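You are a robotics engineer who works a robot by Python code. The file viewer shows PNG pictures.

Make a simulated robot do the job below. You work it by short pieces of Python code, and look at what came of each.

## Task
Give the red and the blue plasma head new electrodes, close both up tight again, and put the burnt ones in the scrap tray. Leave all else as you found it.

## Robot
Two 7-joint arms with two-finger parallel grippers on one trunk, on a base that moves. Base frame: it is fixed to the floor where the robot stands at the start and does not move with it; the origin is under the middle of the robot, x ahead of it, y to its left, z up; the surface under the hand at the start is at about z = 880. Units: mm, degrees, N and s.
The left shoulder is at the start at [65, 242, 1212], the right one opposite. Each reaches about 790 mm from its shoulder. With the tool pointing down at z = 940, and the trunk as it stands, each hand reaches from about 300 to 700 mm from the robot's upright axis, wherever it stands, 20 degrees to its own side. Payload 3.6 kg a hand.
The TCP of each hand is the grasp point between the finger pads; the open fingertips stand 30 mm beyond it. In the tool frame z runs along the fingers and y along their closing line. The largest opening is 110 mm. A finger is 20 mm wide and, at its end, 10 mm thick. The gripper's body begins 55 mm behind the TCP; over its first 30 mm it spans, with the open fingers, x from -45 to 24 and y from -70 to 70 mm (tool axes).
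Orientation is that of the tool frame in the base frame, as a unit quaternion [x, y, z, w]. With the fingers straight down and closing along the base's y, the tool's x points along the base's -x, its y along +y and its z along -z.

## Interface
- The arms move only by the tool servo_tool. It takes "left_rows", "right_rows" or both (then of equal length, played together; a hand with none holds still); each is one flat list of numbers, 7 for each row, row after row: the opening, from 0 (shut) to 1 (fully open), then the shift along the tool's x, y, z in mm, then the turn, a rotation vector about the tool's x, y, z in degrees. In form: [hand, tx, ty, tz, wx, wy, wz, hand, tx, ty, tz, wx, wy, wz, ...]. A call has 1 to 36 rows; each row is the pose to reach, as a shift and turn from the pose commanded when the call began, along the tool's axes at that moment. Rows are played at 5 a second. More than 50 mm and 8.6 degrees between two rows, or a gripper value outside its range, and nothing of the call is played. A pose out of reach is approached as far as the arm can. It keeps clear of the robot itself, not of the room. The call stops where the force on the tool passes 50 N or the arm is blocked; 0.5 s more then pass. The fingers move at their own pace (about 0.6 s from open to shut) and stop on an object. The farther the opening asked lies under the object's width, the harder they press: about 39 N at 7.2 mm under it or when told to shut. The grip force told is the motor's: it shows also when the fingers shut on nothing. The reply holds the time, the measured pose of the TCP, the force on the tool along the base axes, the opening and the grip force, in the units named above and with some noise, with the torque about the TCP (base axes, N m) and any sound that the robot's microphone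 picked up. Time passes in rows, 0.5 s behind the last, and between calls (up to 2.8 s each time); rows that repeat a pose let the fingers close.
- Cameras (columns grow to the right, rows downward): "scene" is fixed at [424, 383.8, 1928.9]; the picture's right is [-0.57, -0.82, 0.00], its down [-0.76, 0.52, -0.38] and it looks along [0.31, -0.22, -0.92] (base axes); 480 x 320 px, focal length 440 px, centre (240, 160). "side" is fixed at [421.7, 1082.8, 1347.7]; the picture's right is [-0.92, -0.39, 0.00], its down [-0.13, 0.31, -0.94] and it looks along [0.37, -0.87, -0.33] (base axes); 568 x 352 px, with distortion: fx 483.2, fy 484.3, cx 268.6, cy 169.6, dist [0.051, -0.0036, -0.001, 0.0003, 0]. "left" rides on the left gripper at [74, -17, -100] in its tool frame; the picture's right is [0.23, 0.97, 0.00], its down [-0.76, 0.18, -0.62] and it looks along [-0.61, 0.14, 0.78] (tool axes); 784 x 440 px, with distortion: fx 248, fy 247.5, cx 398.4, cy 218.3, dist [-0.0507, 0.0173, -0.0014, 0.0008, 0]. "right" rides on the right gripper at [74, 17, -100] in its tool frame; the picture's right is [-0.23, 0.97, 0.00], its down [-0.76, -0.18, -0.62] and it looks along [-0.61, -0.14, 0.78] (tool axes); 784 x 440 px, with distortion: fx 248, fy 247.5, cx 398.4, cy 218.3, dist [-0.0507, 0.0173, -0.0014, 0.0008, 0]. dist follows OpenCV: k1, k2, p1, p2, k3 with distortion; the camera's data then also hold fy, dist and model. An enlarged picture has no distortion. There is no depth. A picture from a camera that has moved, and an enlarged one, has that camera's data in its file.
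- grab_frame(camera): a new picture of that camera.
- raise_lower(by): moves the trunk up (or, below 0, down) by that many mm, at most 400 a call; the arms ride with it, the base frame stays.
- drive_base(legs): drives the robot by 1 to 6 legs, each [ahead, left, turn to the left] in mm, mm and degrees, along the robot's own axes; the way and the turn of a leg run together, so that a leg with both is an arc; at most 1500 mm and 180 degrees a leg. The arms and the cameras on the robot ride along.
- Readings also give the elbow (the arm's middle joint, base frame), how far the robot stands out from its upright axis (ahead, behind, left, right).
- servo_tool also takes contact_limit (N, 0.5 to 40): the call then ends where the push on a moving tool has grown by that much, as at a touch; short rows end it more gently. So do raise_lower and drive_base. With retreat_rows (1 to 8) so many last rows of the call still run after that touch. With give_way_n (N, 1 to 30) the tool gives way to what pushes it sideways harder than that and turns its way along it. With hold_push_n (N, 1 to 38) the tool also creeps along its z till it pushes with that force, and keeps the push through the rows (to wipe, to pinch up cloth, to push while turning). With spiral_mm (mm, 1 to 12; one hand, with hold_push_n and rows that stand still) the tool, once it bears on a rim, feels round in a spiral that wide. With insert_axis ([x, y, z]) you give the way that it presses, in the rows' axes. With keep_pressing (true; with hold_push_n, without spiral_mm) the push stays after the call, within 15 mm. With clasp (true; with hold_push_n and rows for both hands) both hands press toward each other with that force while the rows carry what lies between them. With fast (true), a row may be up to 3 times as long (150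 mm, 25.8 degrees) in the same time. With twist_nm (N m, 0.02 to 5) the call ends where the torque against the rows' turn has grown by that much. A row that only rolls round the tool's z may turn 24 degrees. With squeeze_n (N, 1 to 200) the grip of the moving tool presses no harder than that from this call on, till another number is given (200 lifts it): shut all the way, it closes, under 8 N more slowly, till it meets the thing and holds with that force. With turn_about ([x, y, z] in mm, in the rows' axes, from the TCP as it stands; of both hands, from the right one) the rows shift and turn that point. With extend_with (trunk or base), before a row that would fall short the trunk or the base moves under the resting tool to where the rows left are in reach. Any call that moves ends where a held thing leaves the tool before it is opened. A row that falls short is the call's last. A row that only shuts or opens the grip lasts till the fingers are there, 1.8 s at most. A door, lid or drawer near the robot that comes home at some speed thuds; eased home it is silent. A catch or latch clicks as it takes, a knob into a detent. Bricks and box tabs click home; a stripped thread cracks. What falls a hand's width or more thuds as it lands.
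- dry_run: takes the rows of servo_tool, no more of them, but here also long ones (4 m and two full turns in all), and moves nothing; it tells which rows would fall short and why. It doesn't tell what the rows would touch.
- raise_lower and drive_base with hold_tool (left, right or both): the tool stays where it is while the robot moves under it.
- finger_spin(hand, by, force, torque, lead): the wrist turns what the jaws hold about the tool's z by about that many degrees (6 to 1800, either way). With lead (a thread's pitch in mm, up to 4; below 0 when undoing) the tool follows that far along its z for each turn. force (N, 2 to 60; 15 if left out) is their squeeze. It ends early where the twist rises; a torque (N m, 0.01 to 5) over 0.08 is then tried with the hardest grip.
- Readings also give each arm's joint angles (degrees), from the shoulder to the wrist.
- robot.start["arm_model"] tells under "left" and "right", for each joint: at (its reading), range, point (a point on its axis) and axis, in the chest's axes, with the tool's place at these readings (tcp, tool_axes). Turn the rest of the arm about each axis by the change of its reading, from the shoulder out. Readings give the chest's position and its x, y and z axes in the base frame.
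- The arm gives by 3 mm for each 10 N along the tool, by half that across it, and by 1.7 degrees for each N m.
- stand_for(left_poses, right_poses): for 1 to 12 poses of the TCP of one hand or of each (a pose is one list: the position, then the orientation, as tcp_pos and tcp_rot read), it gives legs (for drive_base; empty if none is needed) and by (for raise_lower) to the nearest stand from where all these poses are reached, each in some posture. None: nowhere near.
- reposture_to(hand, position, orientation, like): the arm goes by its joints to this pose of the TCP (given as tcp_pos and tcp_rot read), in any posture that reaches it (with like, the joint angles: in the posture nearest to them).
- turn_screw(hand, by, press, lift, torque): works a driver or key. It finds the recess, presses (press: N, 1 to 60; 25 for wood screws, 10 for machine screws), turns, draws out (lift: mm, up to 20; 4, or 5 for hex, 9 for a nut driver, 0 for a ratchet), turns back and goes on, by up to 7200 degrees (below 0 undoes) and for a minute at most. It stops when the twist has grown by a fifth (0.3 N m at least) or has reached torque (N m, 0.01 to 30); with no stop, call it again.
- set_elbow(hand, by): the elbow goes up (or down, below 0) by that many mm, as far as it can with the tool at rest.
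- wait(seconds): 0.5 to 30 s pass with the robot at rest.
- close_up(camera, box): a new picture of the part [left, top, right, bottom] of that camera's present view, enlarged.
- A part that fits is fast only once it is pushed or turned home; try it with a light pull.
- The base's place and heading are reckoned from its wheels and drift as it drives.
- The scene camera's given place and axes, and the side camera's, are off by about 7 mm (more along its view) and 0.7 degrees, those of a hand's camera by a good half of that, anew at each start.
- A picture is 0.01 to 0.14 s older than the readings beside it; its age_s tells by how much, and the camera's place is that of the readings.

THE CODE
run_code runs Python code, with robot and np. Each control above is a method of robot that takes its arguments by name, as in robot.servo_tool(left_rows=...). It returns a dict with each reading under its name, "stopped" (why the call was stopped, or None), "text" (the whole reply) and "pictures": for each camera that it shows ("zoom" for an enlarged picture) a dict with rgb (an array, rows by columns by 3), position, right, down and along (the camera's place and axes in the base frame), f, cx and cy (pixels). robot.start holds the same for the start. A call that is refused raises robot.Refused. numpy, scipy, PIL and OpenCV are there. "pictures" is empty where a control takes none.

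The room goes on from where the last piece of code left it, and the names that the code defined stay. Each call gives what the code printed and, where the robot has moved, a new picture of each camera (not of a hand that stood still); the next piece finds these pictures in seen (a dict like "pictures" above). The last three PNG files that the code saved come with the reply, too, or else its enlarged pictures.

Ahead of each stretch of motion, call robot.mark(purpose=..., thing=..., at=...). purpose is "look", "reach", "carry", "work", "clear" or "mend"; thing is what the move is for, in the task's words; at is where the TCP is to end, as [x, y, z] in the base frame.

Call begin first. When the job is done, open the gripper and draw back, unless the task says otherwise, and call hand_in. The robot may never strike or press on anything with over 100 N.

Request:
begin()

```text
The code runs in /workdir/runs/start0.
t: 0.0
left_tcp_pos: [399.8, 263.8, 1223.0]
left_tcp_rot: [-0.001, 1.0, 0.001, -0.001]
left_contact_force: [0.4, -0.6, 0.2]
left_torque: [0.02, -0.02, -0.02]
left_opening: 110.0
left_grasp_force: 0.0
left_joint angles: [141.8, 54.3, -107.1, 110.4, 163.9, -124.1, 98.3]
left_elbow: [216.1, 481.1, 1348.2]
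right_tcp_pos: [469.5, -46.4, 1163.4]
right_tcp_rot: [0.0, 1.0, -0.001, 0.0]
right_contact_force: [0.0, 0.0, -0.8]
right_torque: [0.0, -0.01, 0.02]
right_opening: 109.7
right_grasp_force: 0.1
right_joint angles: [125.1, 16.9, -101.4, 88.6, -97.4, 107.0, -145.5]
right_elbow: [337.1, -305.3, 1347.0]
trunk travel left (down, up): [-327.0, 436.0]
robot x, y, heading: [-3.6, -3.3, 0.2]
stands out: [526.0, 271.0, 551.0, 371.0]
chest position: [44.7, -0.3, 1214.0]
chest axes: [[0.9922, 0.0, -0.1247], [0.0, 1.0, -0.0001], [0.1247, 0.0001, 0.9922]]
at 0 s; pictures: scene, right, left, side
```

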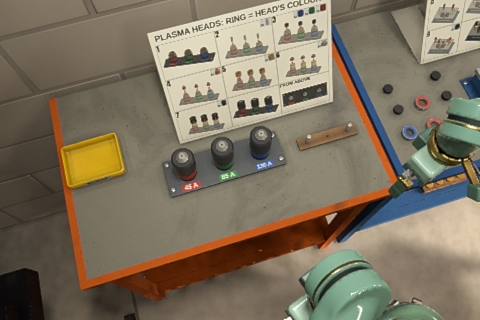

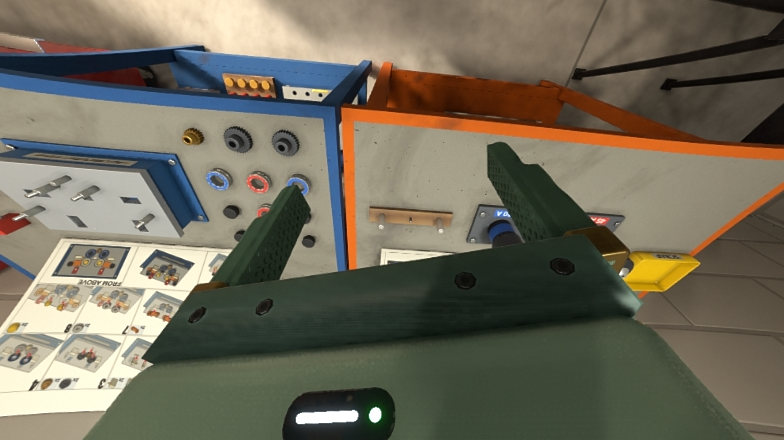

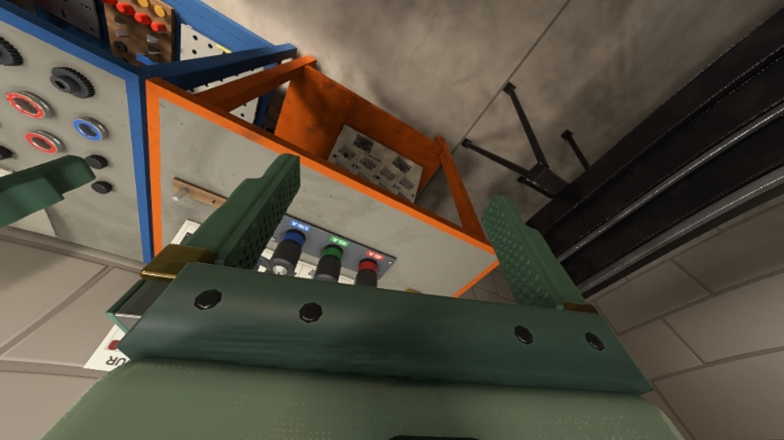

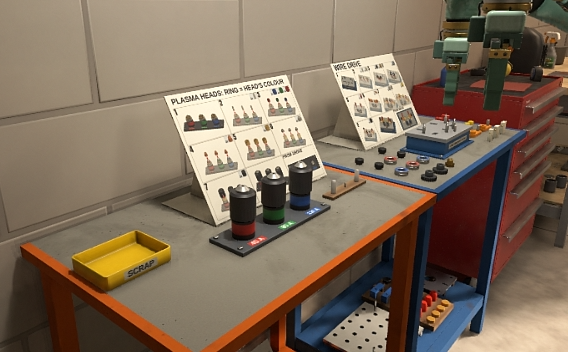

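```python
from PIL import Image
import cv2
def save(p,name,scale=1):
    im=Image.fromarray(p['rgb'].astype(np.uint8))
    if scale!=1: im=im.resize((int(im.width*scale),int(im.height*scale)),Image.LANCZOS)
    im.save(name)
r=robot.close_up(camera='scene',box=[140,0,345,145]); print(r['text']); save(r['pictures']['zoom'],'a.png'); print(r['pictures']['zoom']['rgb'].shape)
r=robot.close_up(camera='side',box=[160,70,335,230]); save(r['pictures']['zoom'],'b.png')
r=robot.close_up(camera='scene',box=[150,100,370,210]); save(r['pictures']['zoom'],'c.png')
print(robot.start.keys()); print(robot.start['arm_model'])
```

```text
2.21 times; it has an f, cx and cy of its own
(320, 480, 3)
dict_keys(['stopped', 'text', 't', 'left_tcp_pos', 'left_tcp_rot', 'left_contact_force', 'left_torque', 'left_opening', 'left_grasp_force', 'left_joint angles', 'left_elbow', 'right_tcp_pos', 'right_tcp_rot', 'right_contact_force', 'right_torque', 'right_opening', 'right_grasp_force', 'right_joint angles', 'right_elbow', 'trunk travel left (down, up)', 'robot x, y, heading', 'stands out', 'chest position', 'chest axes', 'pictures', 'arm_model'])
{'left': {'at': [141.75, 54.33, -107.11, 110.44, 163.86, -124.13, 98.31], 'range': [[-66.0, 170.0], [-23.0, 147.0], [-147.0, 147.0], [2.0, 144.0], [-164.0, 164.0], [-164.0, 164.0], [-172.0, 172.0]], 'point': [[19.3, 173.5, 0.2], [19.3, 241.6, 0.2], [53.1, 317.6, 43.1], [152.6, 478.8, 155.7], [219.6, 421.0, 194.8], [325.5, 263.2, 241.9], [332.4, 263.2, 187.4]], 'axis': [[0.0, -1.0, -0.0001], [-0.7856, -0.0001, 0.6187], [-0.3607, -0.8123, -0.4582], [0.603, 0.1717, -0.7791], [-0.5408, 0.8059, -0.241], [-0.9132, 0.1239, 0.3882], [-0.1259, 0.0005, 0.992]], 'slides': [False, False, False, False, False, False, False], 'tcp': [349.4, 263.1, 53.5], 'tool_axes':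 [[-0.992, -0.0017, -0.1259], [-0.0016, 1.0, -0.0007], [0.1259, -0.0005, -0.992]]}, 'right': {'at': [125.06, 16.92, -101.43, 88.6, -97.37, 107.04, -145.52], 'range': [[-66.0, 170.0], [-23.0, 147.0], [-147.0, 147.0], [2.0, 144.0], [-164.0, 164.0], [-164.0, 164.0], [-172.0, 172.0]], 'point': [[19.4, -173.8, 0.2], [19.4, -241.8, 0.2], [92.6, -269.1, 51.6], [273.7, -305.3, 171.8], [330.1, -228.7, 189.2], [401.8, -46.5, 192.2], [408.6, -46.5, 137.7]], 'axis': [[0.0, -1.0, -0.0001], [0.5748, 0.0001, -0.8183], [0.7829, -0.291, 0.5499], [-0.5162, 0.1895, 0.8352], [0.3662, 0.9304, 0.0153], [-0.4243, 0.7138, -0.5572], [0.1244, 0.0001, -0.9922]], 'slides': [False, False, False, False, False, False, False], 'tcp': [425.4, -46.5, 3.7], 'tool_axes': [[-0.9922, -0.0002, -0.1244], [-0.0002, 1.0, 0.0001], [0.1244, 0.0001, -0.9922]]}}
at 0 s; pictures: a.png, b.png, c.png
```

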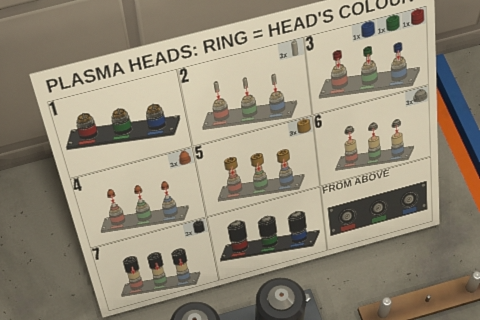

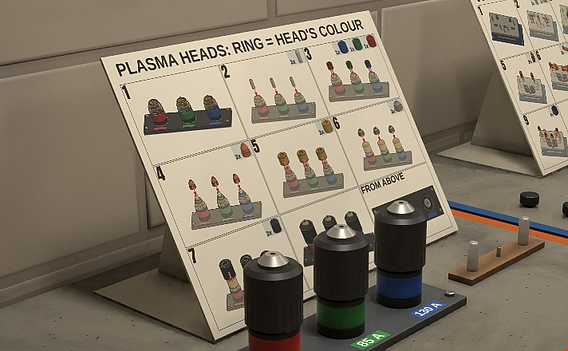

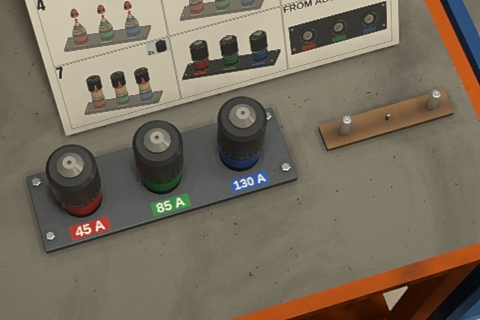

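```python
def cu(cam,box,name=None,scale=2):
    r=robot.close_up(camera=cam,box=box); p=r['pictures']['zoom']
    if name: save(p,name,scale)
    return p
def montage(ps,name,cols=2,scale=1.5):
    h=max(p['rgb'].shape[0] for p in ps); w=max(p['rgb'].shape[1] for p in ps)
    rows=(len(ps)+cols-1)//cols
    M=np.zeros((rows*h,cols*w,3),np.uint8)
    for i,p in enumerate(ps):
        a=p['rgb']; M[(i//cols)*h:(i//cols)*h+a.shape[0],(i%cols)*w:(i%cols)*w+a.shape[1]]=a
    Image.fromarray(M).resize((int(M.shape[1]*scale),int(M.shape[0]*scale)),Image.LANCZOS).save(name)
montage([cu('scene',b) for b in ([150,25,230,78],[210,15,290,68],[260,0,340,53],[160,65,240,118])],'a.png')
montage([cu('scene',b) for b in ([215,52,295,105],[265,38,345,91],[165,95,245,148],[225,80,305,133])],'b.png')
montage([cu('side',b) for b in ([170,95,265,154],[235,80,330,139],[185,135,280,194],[240,115,335,174])],'c.png')
```

```text
at 0 s; pictures: a.png, b.png, c.png
```

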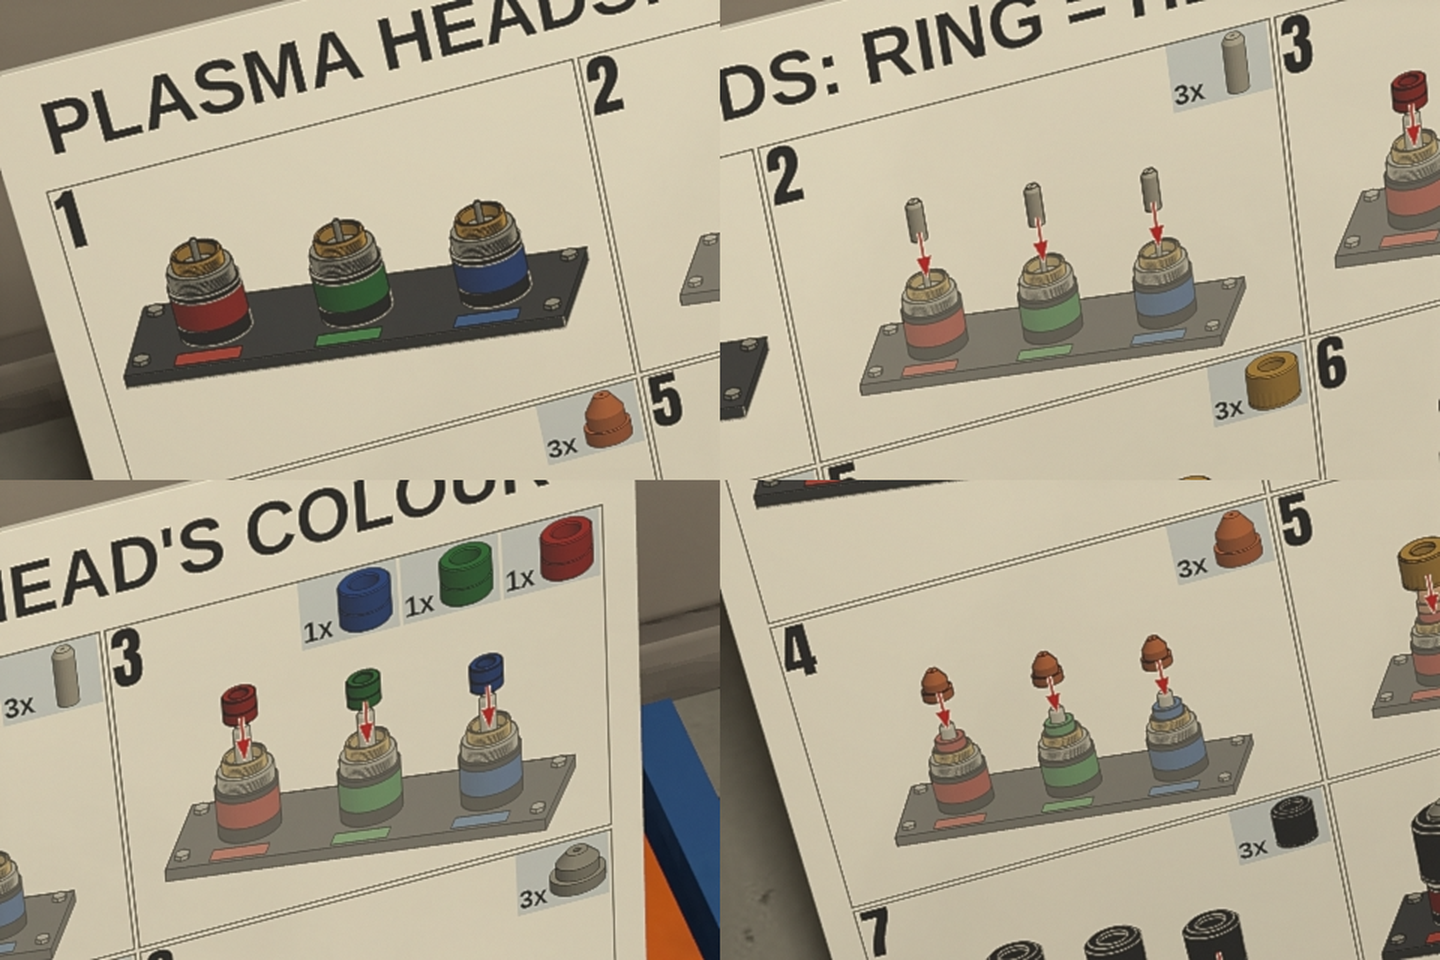

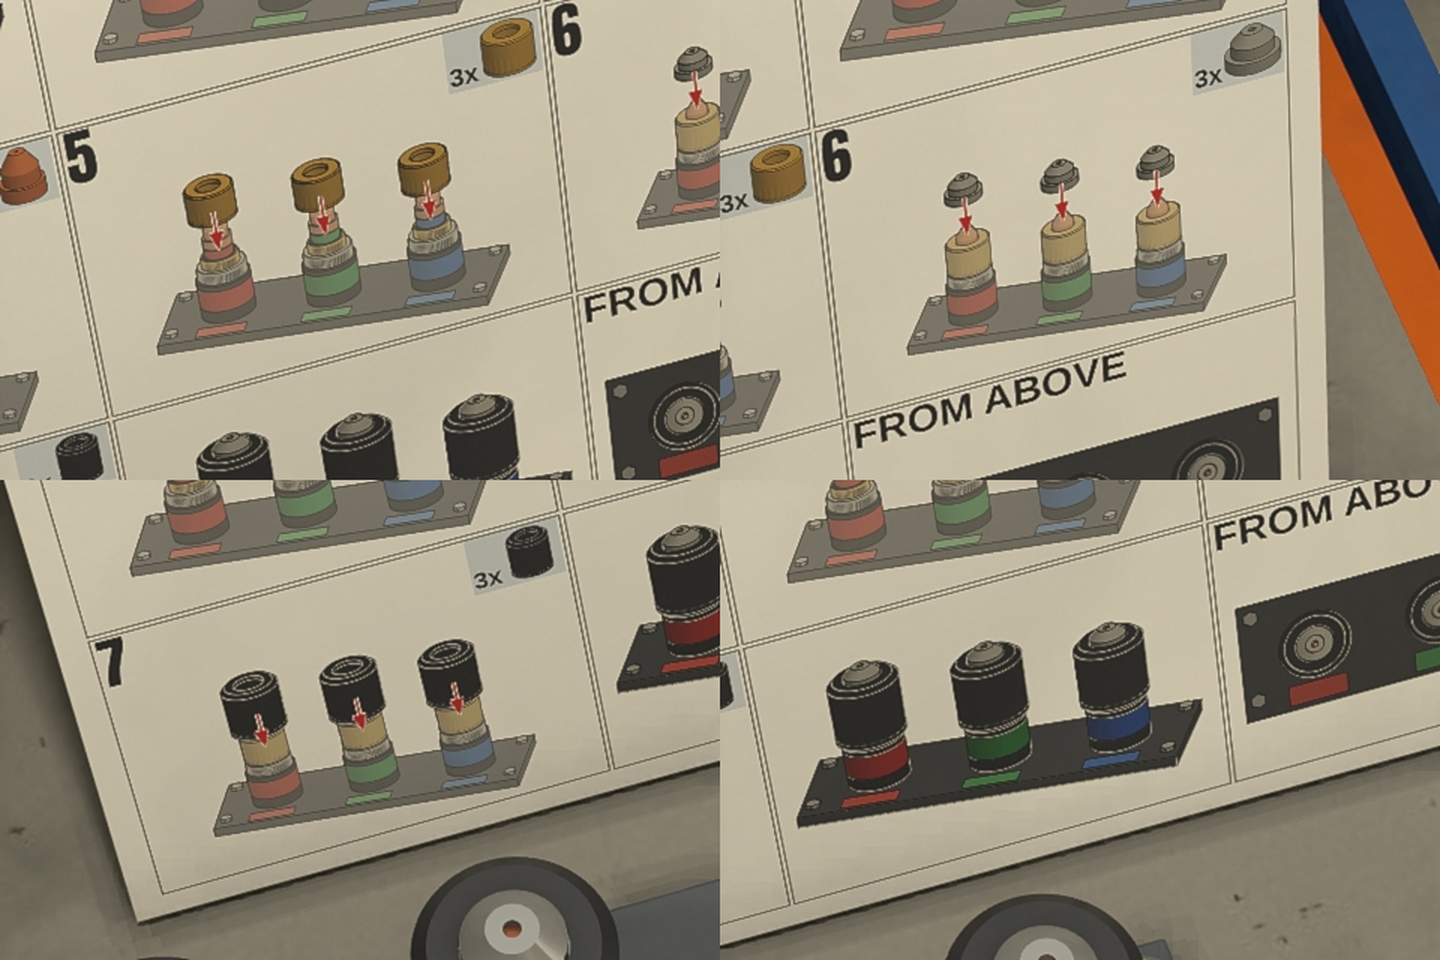

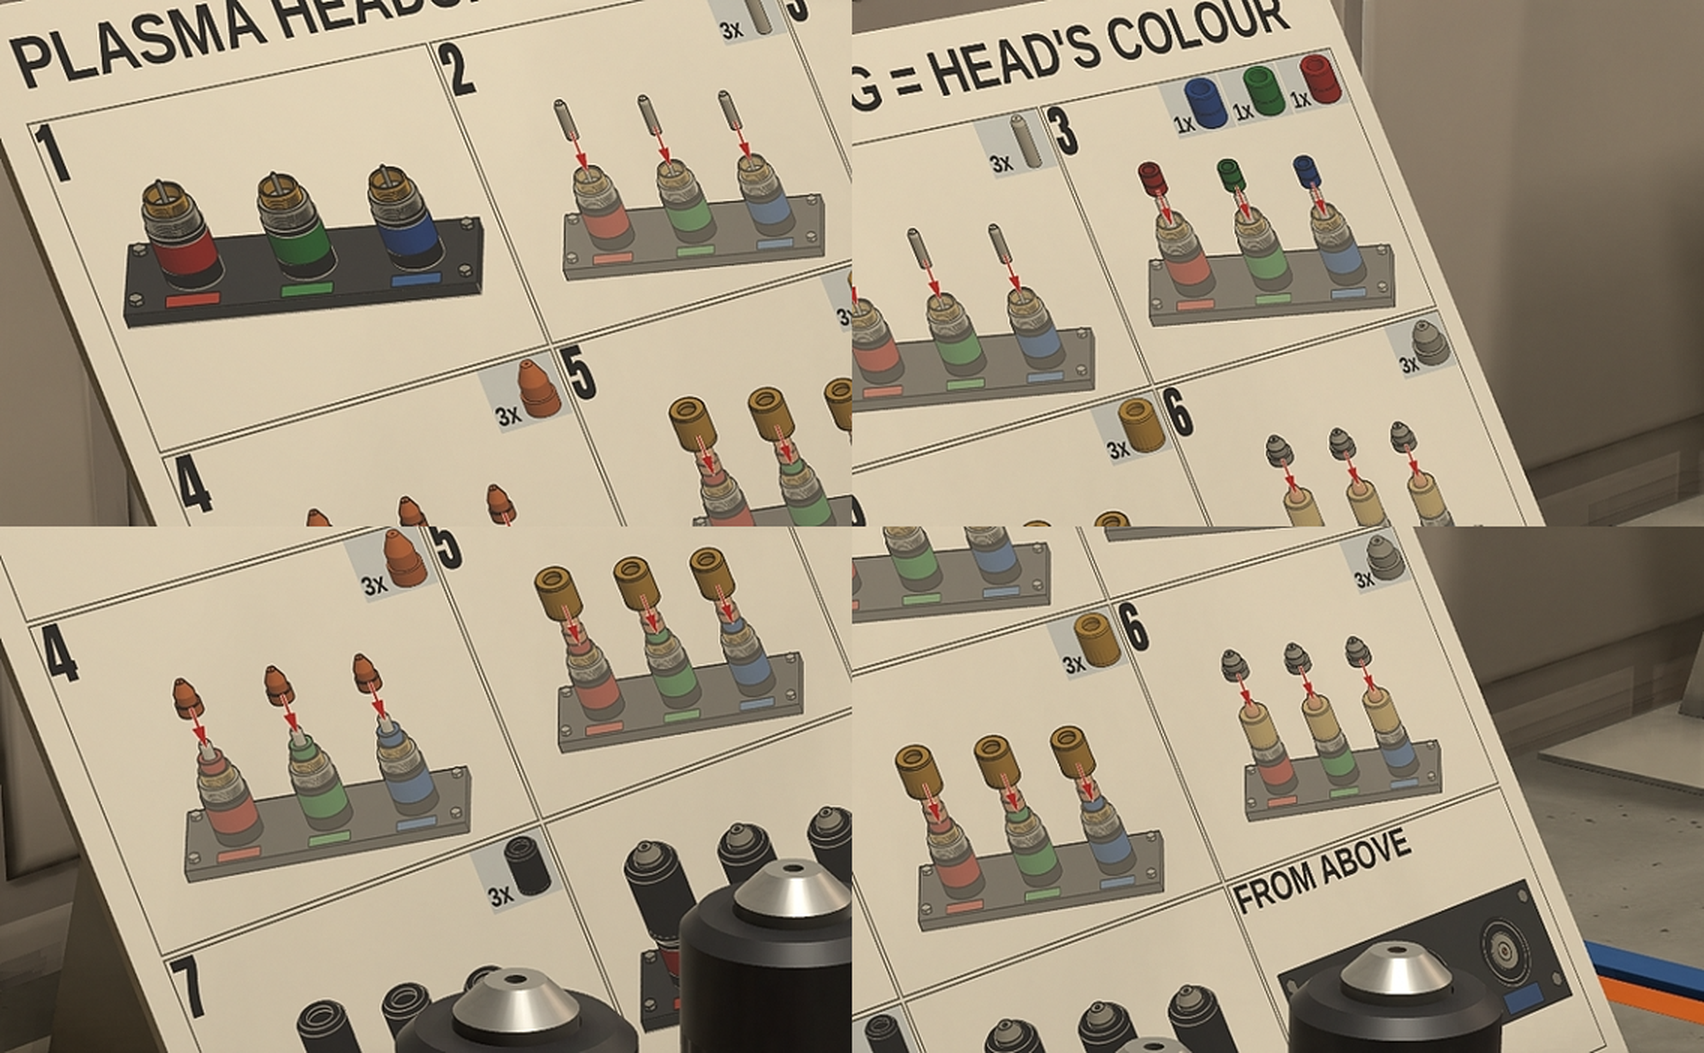

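```python
montage([cu('scene',b) for b in ([150,135,230,188],[215,115,295,168],[288,110,368,163],[50,130,135,190])],'a.png')
montage([cu('side',b) for b in ([200,178,295,250],[255,155,350,214],[305,155,400,214],[65,222,180,294])],'b.png')
for k,p in robot.start['pictures'].items():
    print(k,{a:(b if a!='rgb' else b.shape) for a,b in p.items()})
p=cu('side',[200,178,295,250]); print({a:(b if a!='rgb' else b.shape) for a,b in p.items()})
```

```text
scene {'position': array([ 424. ,  383.8, 1928.9]), 'right': array([-0.5665, -0.8241,  0.    ]), 'down': array([-0.7621,  0.5239, -0.3805]), 'along': array([ 0.3136, -0.2156, -0.9248]), 'f': 439.6, 'cx': 240.0, 'cy': 160.0, 'age_s': 0.133, 'rgb': (320, 480, 3)}
right {'position': array([ 394.8,  -28.7, 1265. ]), 'right': array([ 0.2264,  0.974 , -0.0012]), 'down': array([ 0.7617, -0.1763,  0.6236]), 'along': array([ 0.6072, -0.142 , -0.7818]), 'f': 248.0, 'cx': 398.4, 'cy': 218.3, 'fy': 247.5, 'dist': array([-0.0507,  0.0173, -0.0014,  0.0008,  0.    ]), 'model': 'radial', 'age_s': 0.126, 'rgb': (440, 784, 3)}
left {'position': array([ 325.8,  245.5, 1323.3]), 'right': array([-2.286e-01,  9.735e-01,  4.000e-04]), 'down': array([0.7607, 0.1784, 0.6241]), 'along': array([ 0.6075,  0.143 , -0.7813]), 'f': 248.0, 'cx': 398.4, 'cy': 218.3, 'fy': 247.5, 'dist': array([-0.0507,  0.0173, -0.0014,  0.0008,  0.    ]), 'model': 'radial', 'age_s': 0.131, 'rgb': (440, 784, 3)}
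side {'position': array([ 421.7, 1082.8, 1347.7]), 'right': array([-0.921 , -0.3896,  0.    ]), 'down': array([-0.1302,  0.3077, -0.9425]), 'along': array([ 0.3672, -0.8681, -0.3341]), 'f': 483.2, 'cx': 268.6, 'cy': 169.6, 'fy': 484.3, 'dist': array([ 0.051 , -0.0036, -0.001 ,  0.0003,  0.    ]), 'model': 'radial', 'age_s': 0.132, 'rgb': (352, 568, 3)}
{'position': array([ 421.7, 1082.8, 1347.7]), 'right': array([-0.921 , -0.3896,  0.    ]), 'down': array([-0.1302,  0.3077, -0.9425]), 'along': array([ 0.3672, -0.8681, -0.3341]), 'f': 2363.9, 'cx': 387.0, 'cy': -41.2, 'age_s': 0.132, 'rgb': (351, 568, 3)}
at 0 s; pictures: a.png, b.png
```

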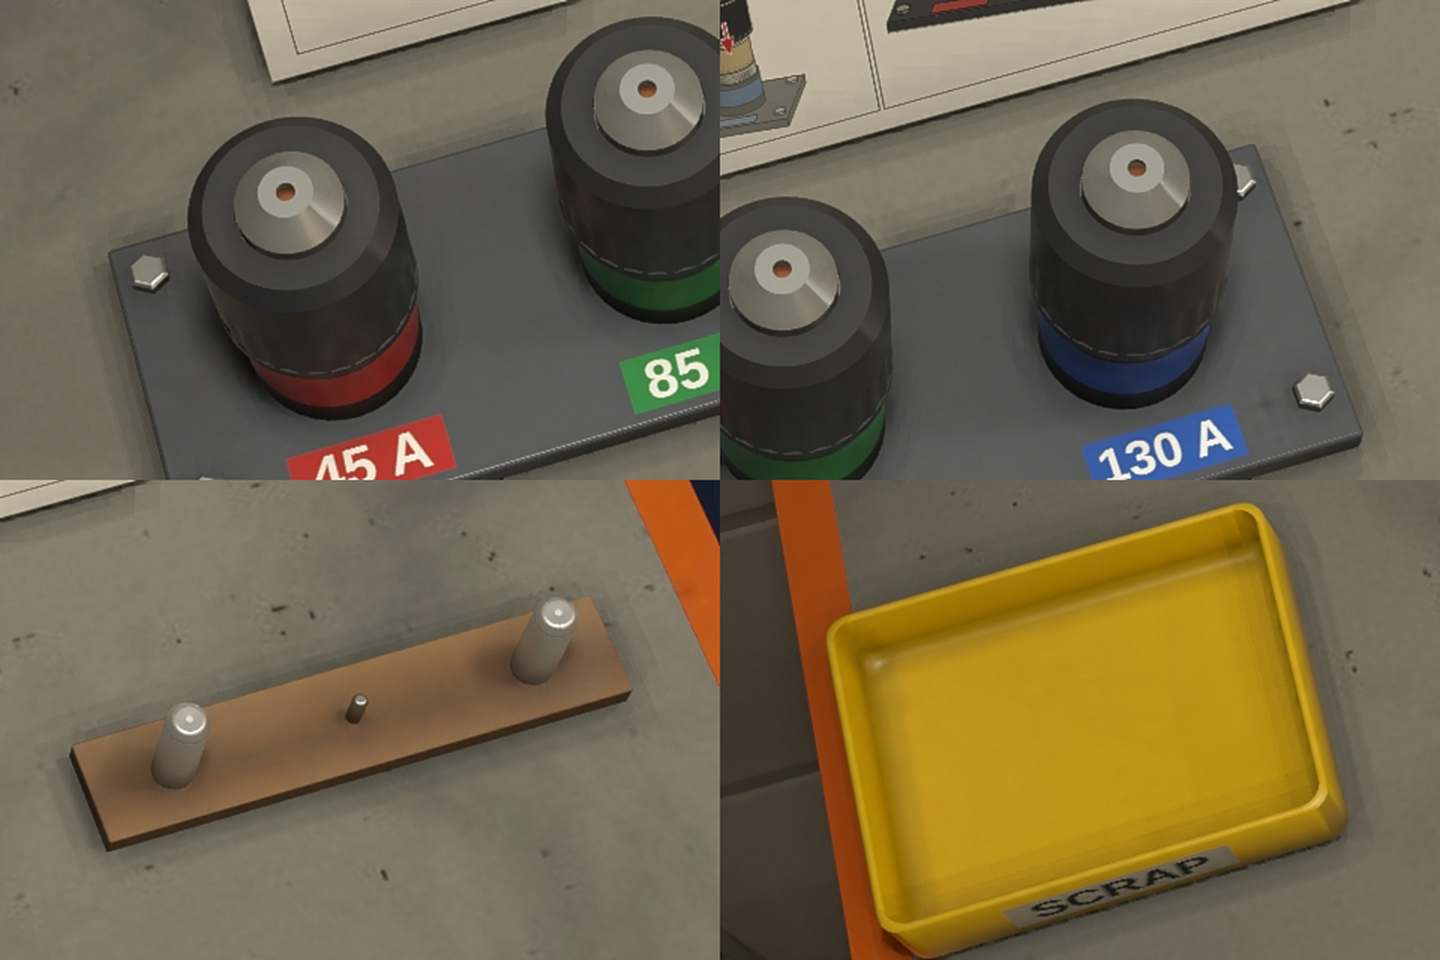

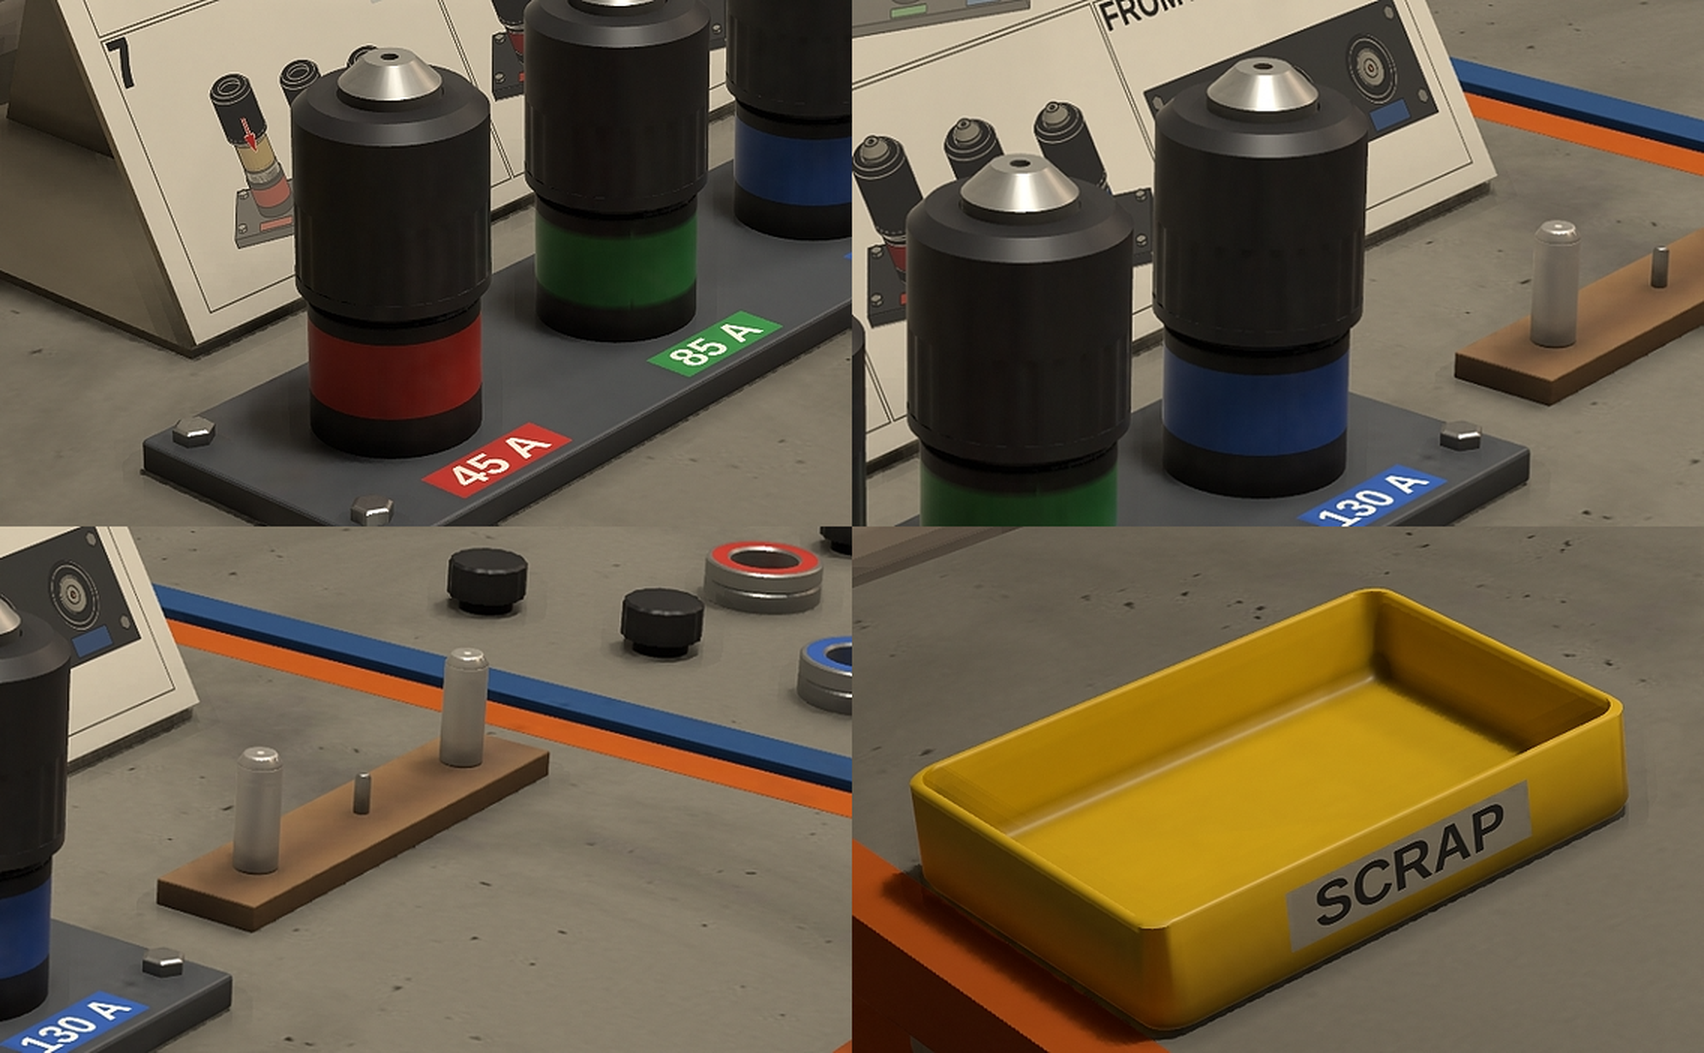

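```python
def ray(p,u,v):
    x=(u-p['cx'])/p['f']; y=(v-p['cy'])/p.get('fy',p['f'])
    if p.get('dist') is not None:
        K=np.array([[p['f'],0,p['cx']],[0,p.get('fy',p['f']),p['cy']],[0,0,1.]])
        x,y=cv2.undistortPoints(np.array([[[u,v]]],float),K,np.array(p['dist'],float))[0,0]
    d=np.array(p['along'])+x*np.array(p['right'])+y*np.array(p['down'])
    return np.array(p['position'],float),d/np.linalg.norm(d)
def proj(p,X):
    d=np.array(X,float)-p['position']; z=d@p['along']; x=d@p['right']/z; y=d@p['down']/z
    if p.get('dist') is not None:
        k1,k2,p1,p2,k3=p['dist']; r2=x*x+y*y; s=1+k1*r2+k2*r2*r2+k3*r2**3
        x,y=x*s+2*p1*x*y+p2*(r2+2*x*x), y*s+p1*(r2+2*y*y)+2*p2*x*y
    return np.array([p['cx']+p['f']*x,p['cy']+p.get('fy',p['f'])*y])
def tri(rays):
    A=np.zeros((3,3)); b=np.zeros(3)
    for o,d in rays:
        M=np.eye(3)-np.outer(d,d); A+=M; b+=M@o
    X=np.linalg.solve(A,b)
    return X,[round(float(np.linalg.norm(np.cross(X-o,d))),1) for o,d in rays]
def onz(p,u,v,z):
    o,d=ray(p,u,v); return o+d*(z-o[2])/d[2]
np.set_printoptions(precision=1,suppress=True,linewidth=160)
S=[cu('scene',b) for b in ([150,135,230,188],[215,115,295,168],[288,110,368,163],[50,130,135,190])]
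D=[cu('side',b) for b in ([200,178,295,250],[255,155,350,214],[305,155,400,214],[65,222,180,294])]
def ms(u,v): # montage scene coords
    i=int(u//720)+2*int(v//480); return ray(S[i],(u%720)/1.5-0.17,(v%480)/1.5-0.17)
def md(u,v):
    i=int(u//852)+2*int(v//526.5); return ray(D[i],(u%852)/1.5-0.17,(v%526.5)/1.5-0.17)
pts={'red top':((285,191),(389,56)),'green top':((647,88),(1019,163)),'blue top':((1137,167),(1263,66)),
'boltRL back':((149,271),(194,427)),'bolt blue front':((1313,390),(1460,430)),
'e1':((189,718),(260,753)),'e2':((558,612),(467,654)),'peg':((360,699),(363,774)),
'rack c':((109,842),(254,911)),'rack c2':((73,746),(158,881)),'rack c3':((630,692),(549,754)),
'tray1':((833,625),(917,778)),'tray2':((1252,508),(1376,591)),'tray3':((1326,797),(1618,704)),'tray4':((888,926),(1153,926)),
'card corner':((272,80),(192,344))}
P={}
for k,(a,b) in pts.items():
    X,e=tri([ms(*a),md(*b)]); P[k]=X; print(k,X,e)
sc=robot.start['pictures']['scene']; sd=robot.start['pictures']['side']
for n,a,b in [('table FR',(399,191),(437,197)),('table BL',(50,99),(21,246)),('card TL',(148,33),(164,97)),('card BR',(333,102),(327,174))]:
    print(n,tri([ray(sc,*a),ray(sd,*b)]))
print(onz(sc,81,288,880), onz(sc,399,191,880), onz(sc,50,99,880))
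```

```text
red top [823.9 270.8 993.6] [1.7, 1.7]
green top [795.2 178.1 993.2] [2.1, 2.1]
blue top [766.2  85.2 992.9] [2.7, 2.7]
boltRL back [871.3 302.6 885.8] [1.5, 1.5]
bolt blue front [719.9  50.6 885. ] [2.7, 2.7]
e1 [719.1 -35.5 913.6] [3.3, 3.3]
e2 [ 685.5 -143.9  912.7] [3.8, 3.8]
peg [702.3 -89.7 890.6] [3.6, 3.6]
rack c [711.3  -6.8 877.6] [3.5, 3.5]
rack c2 [741.9 -16.7 877.9] [3.2, 3.2]
rack c3 [ 662.4 -162.8  877.2] [3.9, 3.9]
tray1 [1055.9  500.8  902.8] [1.0, 1.0]
tray2 [1016.2  370.7  902.7] [1.7, 1.7]
tray3 [915.7 399.9 902.6] [0.4, 0.4]
tray4 [954.9 531.7 902.2] [0.4, 0.4]
card corner [906.  241.5 877.5] [1.6, 1.6]
table FR (array([ 479.2, -149.8,  863.7]), [6.3, 6.3])
table BL (array([1228.2,  465.6,  871.4]), [1.1, 1.1])
card TL (array([1050.6,  195.2, 1142. ]), [2.8, 2.8])
card BR (array([ 774.2, -167.7,  878.5]), [3.2, 3.2])
[724.4 621.8 880. ] [ 484.6 -141.7  880. ] [1222.9  465.5  880. ]
at 0 s; pictures: 031_zoom.png, 032_zoom.png, 033_zoom.png
```

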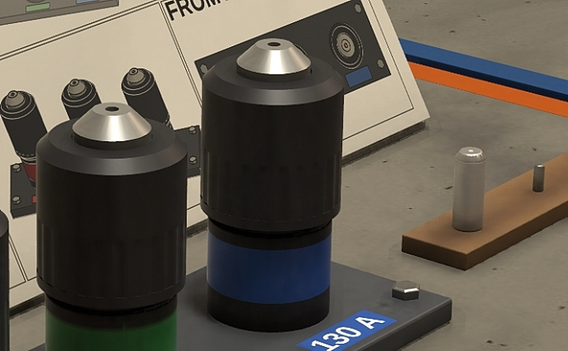

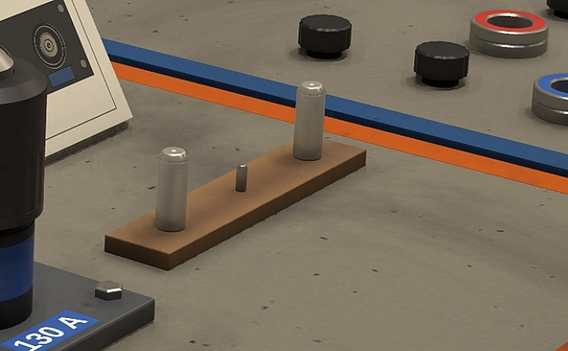

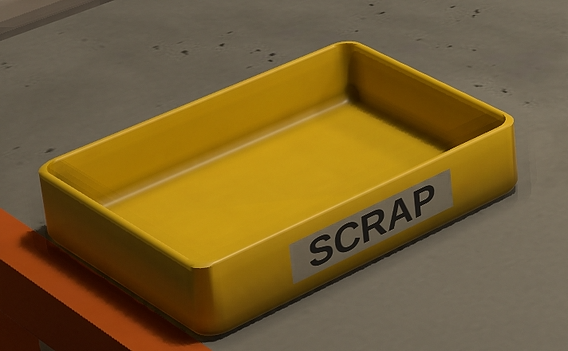

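```python
from scipy.spatial.transform import Rotation as Rot
th=np.radians(-17.3); F=np.array([np.cos(th),np.sin(th),0]); L=np.array([-np.sin(th),np.cos(th),0])
def fl(X): return np.array([X@F,X@L,X[2]])
def B(f,l,z): return f*F+l*L+np.array([0,0,z])
lc=robot.start['pictures']['left']; rc=robot.start['pictures']['right']
for uv in [(465,145),(508,88),(566,133),(543,178),(520,225),(783,10),(590,300),(783,170),(312,62),(440,140)]:
    X=onz(lc,*uv,0); print(uv,X,fl(X))
for uv in [(578,73),(668,85)]:
    X=onz(rc,*uv,0); print('r',uv,X,fl(X))
for k in P: print(k,fl(P[k]))
print(fl(sc['position']),fl(sd['position']))
save(cu('left',[430,0,784,300]),'a.png',1.5)
save(cu('scene',[0,200,180,320]),'b.png',1.5)
save(cu('right',[340,170,700,320]),'c.png',1.5)
```

```text
(465, 145) [762.5 728.3   0. ] [511.4 922.1   0. ]
(508, 88) [441.1 821.3   0. ] [176.9 915.3   0. ]
(566, 133) [ 566.8 1240.9    0. ] [ 172.1 1353.3    0. ]
(543, 178) [ 845. 1278.    0.] [ 426.8 1471.5    0. ]
(520, 225) [1218.6 1337.4    0. ] [ 765.8 1639.3    0. ]
(783, 10) [ -54.8 1761.6    0. ] [-576.2 1665.6    0. ]
(590, 300) [1920.8 2519.8    0. ] [1084.6 2977.     0. ]
(783, 170) [ 472.4 2650.1    0. ] [-337.  2670.7    0. ]
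(312, 62) [ 548. -111.    0.] [556.3  57.    0. ]
(440, 140) [767.8 583.7   0. ] [559.5 785.6   0. ]
r (578, 73) [740.1 724.6   0. ] [491.1 911.9   0. ]
r (668, 85) [ 886.4 1147.8    0. ] [ 504.9 1359.4    0. ]
red top [706.1 503.5 993.6]
green top [706.2 406.5 993.2]
blue top [706.2 309.2 992.9]
boltRL back [741.9 548.  885.8]
bolt blue front [672.3 262.4 885. ]
e1 [697.2 179.9 913.6]
e2 [697.3  66.5 912.7]
peg [697.2 123.2 890.6]
rack c [681.1 205.  877.6]
rack c2 [713.3 204.7 877.9]
rack c3 [680.8  41.6 877.2]
tray1 [859.3 792.1 902.8]
tray2 [860.  656.1 902.7]
tray3 [755.4 654.1 902.6]
tray4 [753.6 791.6 902.2]
card corner [793.2 500.  877.5]
[ 290.7  492.5 1928.9] [  80.6 1159.2 1347.7]
at 0 s; pictures: a.png, b.png, c.png
```

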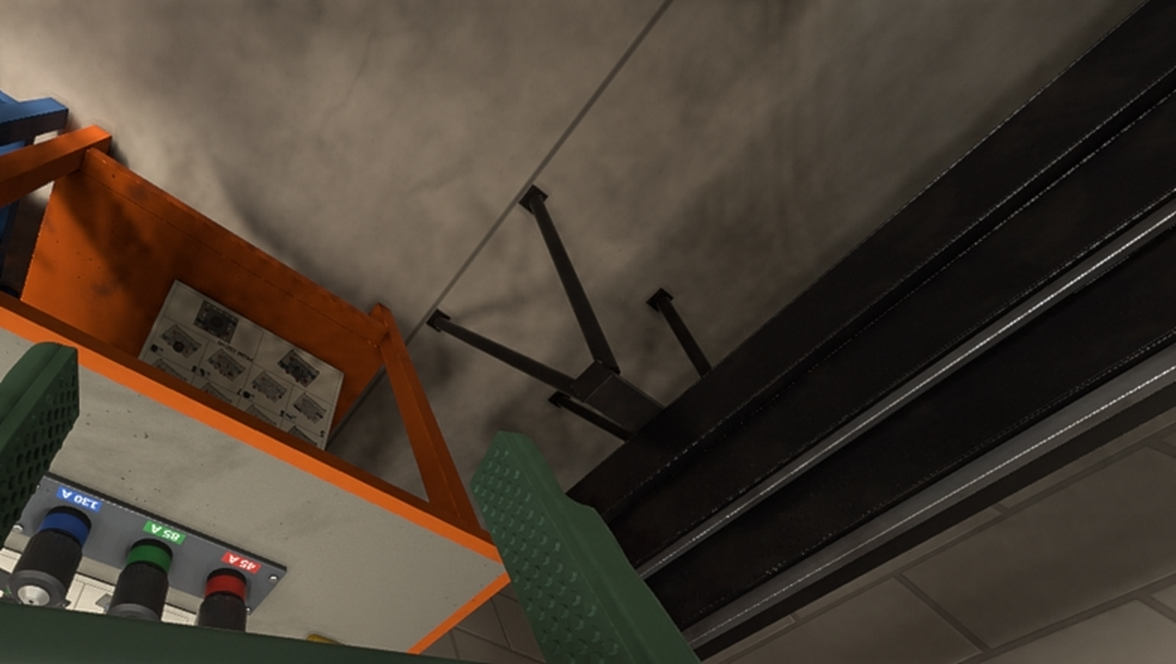

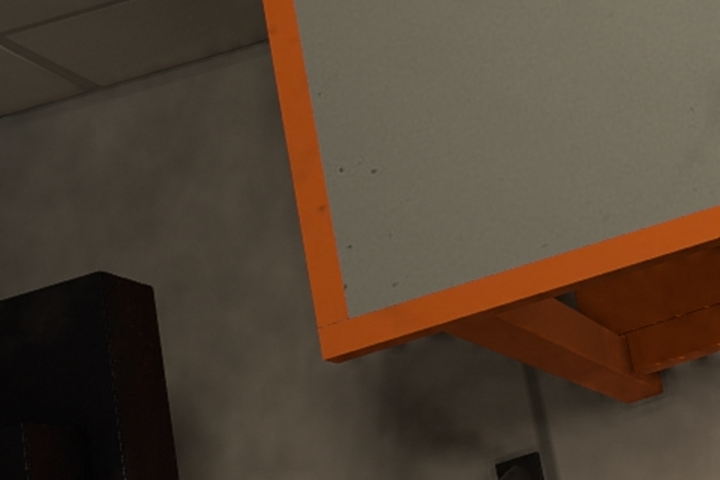

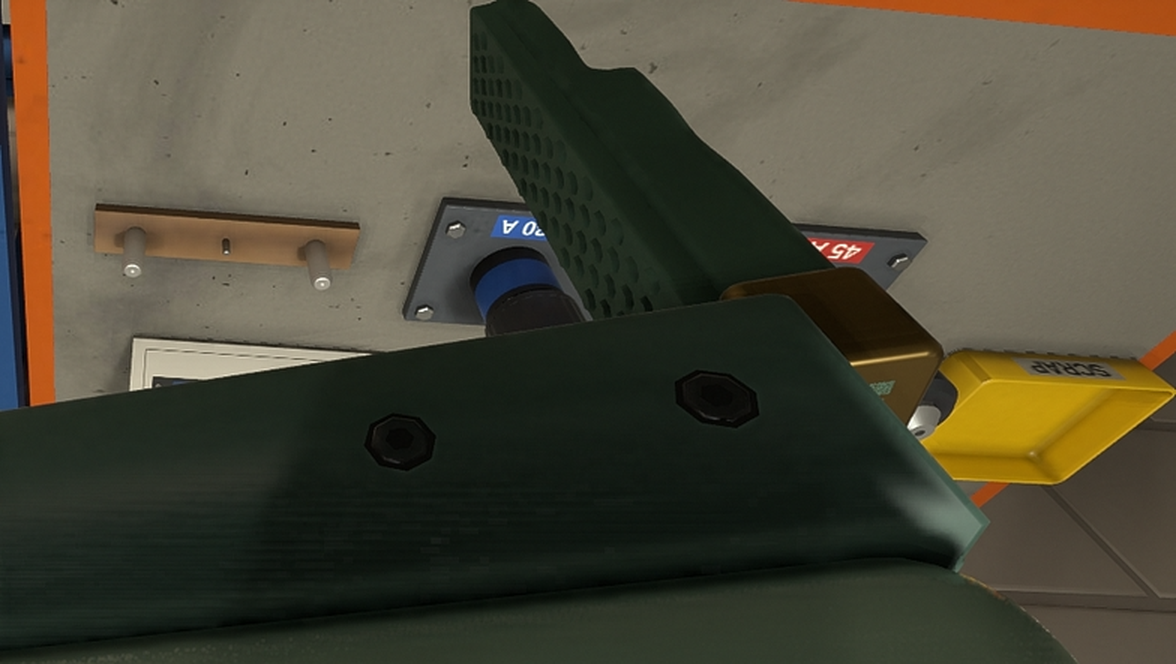

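```python
from scipy.optimize import least_squares
AM=robot.start['arm_model']
def fk(hand,q):
    m=AM[hand]; R=np.eye(3); t=np.zeros(3); pts=[]
    for i in range(7):
        a=np.array(m['axis'][i]); a=a/np.linalg.norm(a); p=np.array(m['point'][i])
        pts.append(R@p+t)
        Ri=Rot.from_rotvec(a*np.radians(q[i]-m['at'][i])).as_matrix()
        t=t+R@(p-Ri@p); R=R@Ri
    return R@np.array(m['tcp'])+t, R@np.array(m['tool_axes']).T, pts
CH0=np.array(robot.start['chest position']); CA0=np.array(robot.start['chest axes']).T
def Rdown(yaw): return Rot.from_euler('z',yaw,degrees=True).as_matrix()@np.diag([-1.,1,-1])
def ik(hand,Xr,Rr,q0,ez=None,dz=0):
    lo,hi=np.array(AM[hand]['range']).T
    def res(q):
        p,R,pts=fk(hand,q); p=CH0+[0,0,dz]+CA0@p; R=CA0@R
        e=[*(p-Xr),*(np.degrees(Rot.from_matrix(R@Rr.T).as_rotvec())*3),*(0.002*(q-q0))]
        if ez is not None: e.append(0.3*((CH0+[0,0,dz]+CA0@pts[3])[2]-ez))
        return e
    s=least_squares(res,q0); q=s.x; p,R,pts=fk(hand,q)
    return q,np.linalg.norm(res(q)[:6]),CH0+[0,0,dz]+CA0@pts[3]
q0=np.array(AM['left']['at'])
T={'red':(706,503,1000),'blue':(706,309,1000),'E1':(697,180,930),'E2':(697,66,930),'tray':(785,690,930),'parkA':(600,560,920),'parkB':(600,330,920)}
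for (f0,l0,h) in [(190,200,-17.3),(150,235,-35)]:
    print(f0,l0,h)
    Rb=Rot.from_euler('z',h,degrees=True).as_matrix()
    for k,t in T.items():
        Xr=Rb.T@(B(*t)-B(f0,l0,0))
        for ez in (1250,1150):
            q,e,el=ik('left',Xr,Rdown(-17.3-h),q0,ez)
            print('  ',k,Xr,q,round(e,1),el)
def quat(yaw): return list(Rot.from_matrix(Rdown(yaw)).as_quat())
print(robot.stand_for(left_poses=[list(B(*t))+quat(-17.3) for t in T.values()]))
```

```text
190 200 -17.3
   red [ 516.  303. 1000.] [ 109.9   50.  -112.4   92.7  125.3  -92.2   67.7] 0.0 [ 282.2  462.8 1250. ]
   red [ 516.  303. 1000.] [  78.    49.7  -66.3   92.7  120.7 -123.1   82.1] 0.0 [ 277.5  462.1 1150. ]
   blue [ 516.  109. 1000.] [ 106.2   24.2 -107.1   88.3  126.3  -92.    89.2] 0.0 [ 357.6  343.7 1250. ]
   blue [ 516.  109. 1000.] [  83.6   24.5  -74.4   88.3  120.  -123.3  103.9] 0.0 [ 353.1  345.  1150. ]
   E1 [507. -20. 930.] [ 107.3   -3.1 -125.3   71.   133.7  -71.6   84.4] 0.0 [ 372.3  200.8 1250. ]
   E1 [507. -20. 930.] [  85.8    4.   -90.6   71.   111.7 -102.6   99.5] 0.0 [ 371.   233.8 1150. ]
   E2 [ 507. -134.  930.] [ 110.5  -39.5 -171.3   40.1  199.2  -69.9   59.6] 2.9 [ 302.2   39.6 1238.8]
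   E2 [ 507. -134.  930.] [  83.9  -22.1  -86.1   36.7  107.8 -103.2   91.2] 0.0 [ 335.1   97.  1150. ]
   tray [595. 490. 930.] [ 107.3   24.8 -184.2   37.8  199.5  -71.    -5.4] 4.8 [ 347.   373.9 1233.1]
   tray [595. 490. 930.] [  80.9   38.7  -66.8   31.2  105.  -103.6   23. ] 0.0 [ 316.9  415.6 1150. ]
   parkA [410. 360. 920.] [ 120.1   65.  -138.4  113.1  108.1  -71.9   64.5] 0.0 [ 210.2  515.8 1250. ]
   parkA [410. 360. 920.] [  64.1   70.8  -70.2  113.1  106.8 -100.4   72.3] 0.0 [ 176.9  527.  1150. ]
   parkB [410. 130. 920.] [ 108.1   29.7 -122.9  113.7  107.9  -71.9  101.6] 0.0 [ 344.8  374.8 1250. ]
   parkB [410. 130. 920.] [  84.3   36.5  -94.2  113.7  106.7 -100.5  109.4] 0.0 [ 324.7  403.7 1150. ]
150 235 -35
   red [ 448.2  424.4 1000. ] [ 122.3   70.7 -125.3  101.2  123.4  -92.4   72.6] 0.0 [ 184.6  528.  1250. ]
   red [ 448.2  424.4 1000. ] [  60.6   69.4  -48.3  101.2  122.  -122.9   86.7] 0.0 [ 180.   525.7 1150. ]
   blue [ 507.2  239.5 1000. ] [ 108.5   43.9 -109.9   96.4  124.4  -92.3   95.5] 0.0 [ 305.   437.8 1250. ]
   blue [ 507.2  239.5 1000. ] [  80.1   43.9  -70.    96.4  121.3 -123.   109.8] 0.0 [ 300.   437.8 1150. ]
   E1 [537.8 113.9 930. ] [ 107.4   16.8 -124.8   79.4  127.5  -72.3   92.8] 0.0 [ 367.6  308.6 1250. ]
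   E1 [537.8 113.9 930. ] [  85.    23.1  -88.2   79.4  111.6 -102.7  106.2] 0.0 [ 355.8  337.  1150. ]
   E2 [572.5   5.3 930. ] [ 109.1  -12.6 -147.2   50.2  163.7  -68.7   76.4] 0.0 [ 363.4  157.6 1250. ]
   E2 [572.5   5.3 930. ] [  85.4   -0.5  -86.6   50.2  110.8 -102.8  100.6] 0.0 [ 369.5  209.5 1150. ]
   tray [466.6 626.5 930. ] [ 117.8   55.9 -163.2   52.1  158.9  -69.1   10.3] 0.0 [ 244.   494.9 1250. ]
   tray [466.6 626.5 930. ] [ 427.1   66.1 -419.2   52.1  111.  -102.7   33. ] 0.0 [ 200.6  516.5 1150. ]
   parkA [329.9 446.4 920. ] [ -2.8  99.6 -17.4 120.  104.5 -72.4  68.6] 0.0 [  98.8  550.4 1250. ]
   parkA [329.9 446.4 920. ] [ 158.4  101.6 -164.3  120.   105.4 -100.6   75.3] 0.0 [  62.   548.5 1150. ]
   parkB [399.8 227.3 920. ] [ 111.2   47.4 -128.   120.   104.5  -72.4  108.6] 0.0 [ 289.5  455.4 1250. ]
   parkB [399.8 227.3 920. ] [  79.5   54.3  -89.1  120.   105.4 -100.6  115.3] 0.0 [ 260.1  477.7 1150. ]
{'stopped': None, 'text': 'legs: [[300.0, 150.0, 0.0], [0.0, 0.0, -60.0]]\nby: 100.0', 'legs': [[300.0, 150.0, 0.0], [0.0, 0.0, -60.0]], 'by': 100.0, 'pictures': {}}
at 0 s; pictures: scene, side
```

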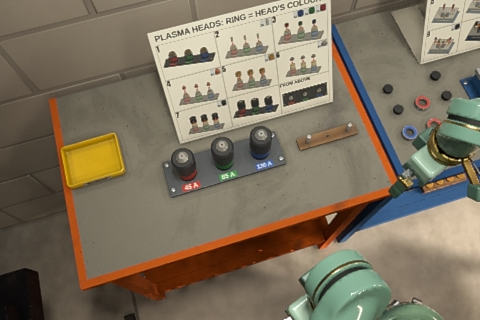

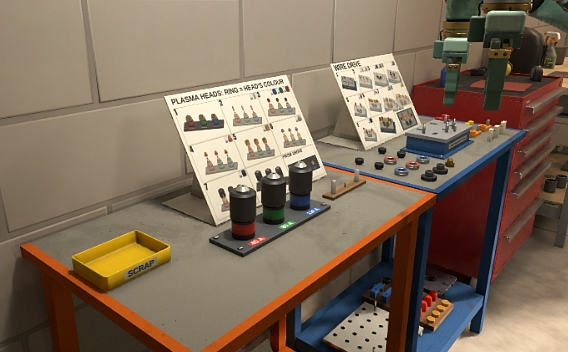

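```python
montage([cu('side',[455,40,550,115]),cu('side',[415,40,500,105])],'a.png',scale=1.5)
montage([cu('left',[220,135,350,215]),cu('left',[450,180,580,260])],'b.png',scale=1.1)
for (f0,l0,h) in [(135,255,-50)]:
    Rb=Rot.from_euler('z',h,degrees=True).as_matrix()
    print(B(f0,l0,0), fl(B(f0,l0,0)+Rb@np.array([473,-43,1163])))
    T.update({'parkC':(620,640,920),'parkD':(700,620,920),'parkE':(590,250,920),'parkF':(590,450,920)})
    for k,t in T.items():
        Xr=Rb.T@(B(*t)-B(f0,l0,0))
        for ez in (1200,):
            q,e,el=ik('left',Xr,Rdown(-17.3-h),np.array([90,44,-90,96,120,-100,100.]),ez)
            print('  ',k,Xr,q,round(e,1),fl(B(f0,l0,0)+Rb@el))
```

```text
[204.7 203.3   0. ] [ 509.8  -36.7 1163. ]
   red [ 346.5  517.2 1000. ] [ 114.7   96.4 -110.   109.2  121.4 -107.1   80. ] 0.0 [ 484.7  689.4 1200. ]
   blue [ 451.3  353.9 1000. ] [  92.2   67.   -87.8  107.1  121.5 -107.1  106.9] 0.0 [ 593.   575.4 1200. ]
   E1 [513.4 240.5 930. ] [  96.2   42.7 -105.4   92.1  114.5  -88.1  108.1] 0.0 [ 631.1  450.3 1200. ]
   E2 [575.  144.6 930. ] [  96.6   21.  -107.6   68.8  121.5  -87.1  105.1] 0.0 [ 618.9  333.  1200. ]
   tray [312.  717.2 930. ] [ 123.9   90.9 -135.9   62.   124.2  -86.7   27.9] 0.0 [ 507.3  673.9 1200. ]
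   parkA [226.5 507.9 920. ] [  97.7  115.8 -111.6  125.2  102.6  -86.9   69.4] 0.0 [ 383.7  730.  1200. ]
   parkB [350.8 314.3 920. ] [  96.5   72.8 -111.3  128.7  101.2  -87.1  116.1] 0.0 [ 575.1  604.  1200. ]
   parkC [200.1 586.  920. ] [  98.   120.  -109.8  112.   107.3  -86.2   51.1] 0.0 [ 361.4  733.9 1200. ]
   parkD [278.3 612.4 920. ] [  99.1  104.9 -110.    97.3  111.9  -85.6   50.5] 0.0 [ 440.8  712.1 1200. ]
   parkE [385.6 241.6 920. ] [  96.6   56.4 -110.2  123.2  103.4  -86.8  126.6] 0.0 [ 615.8  523.9 1200. ]
   parkF [277.5 409.9 920. ] [  97.5   98.7 -113.6  133.7   99.   -87.4   95.6] 0.0 [ 470.4  697.8 1200. ]
at 0 s; pictures: a.png, b.png
```

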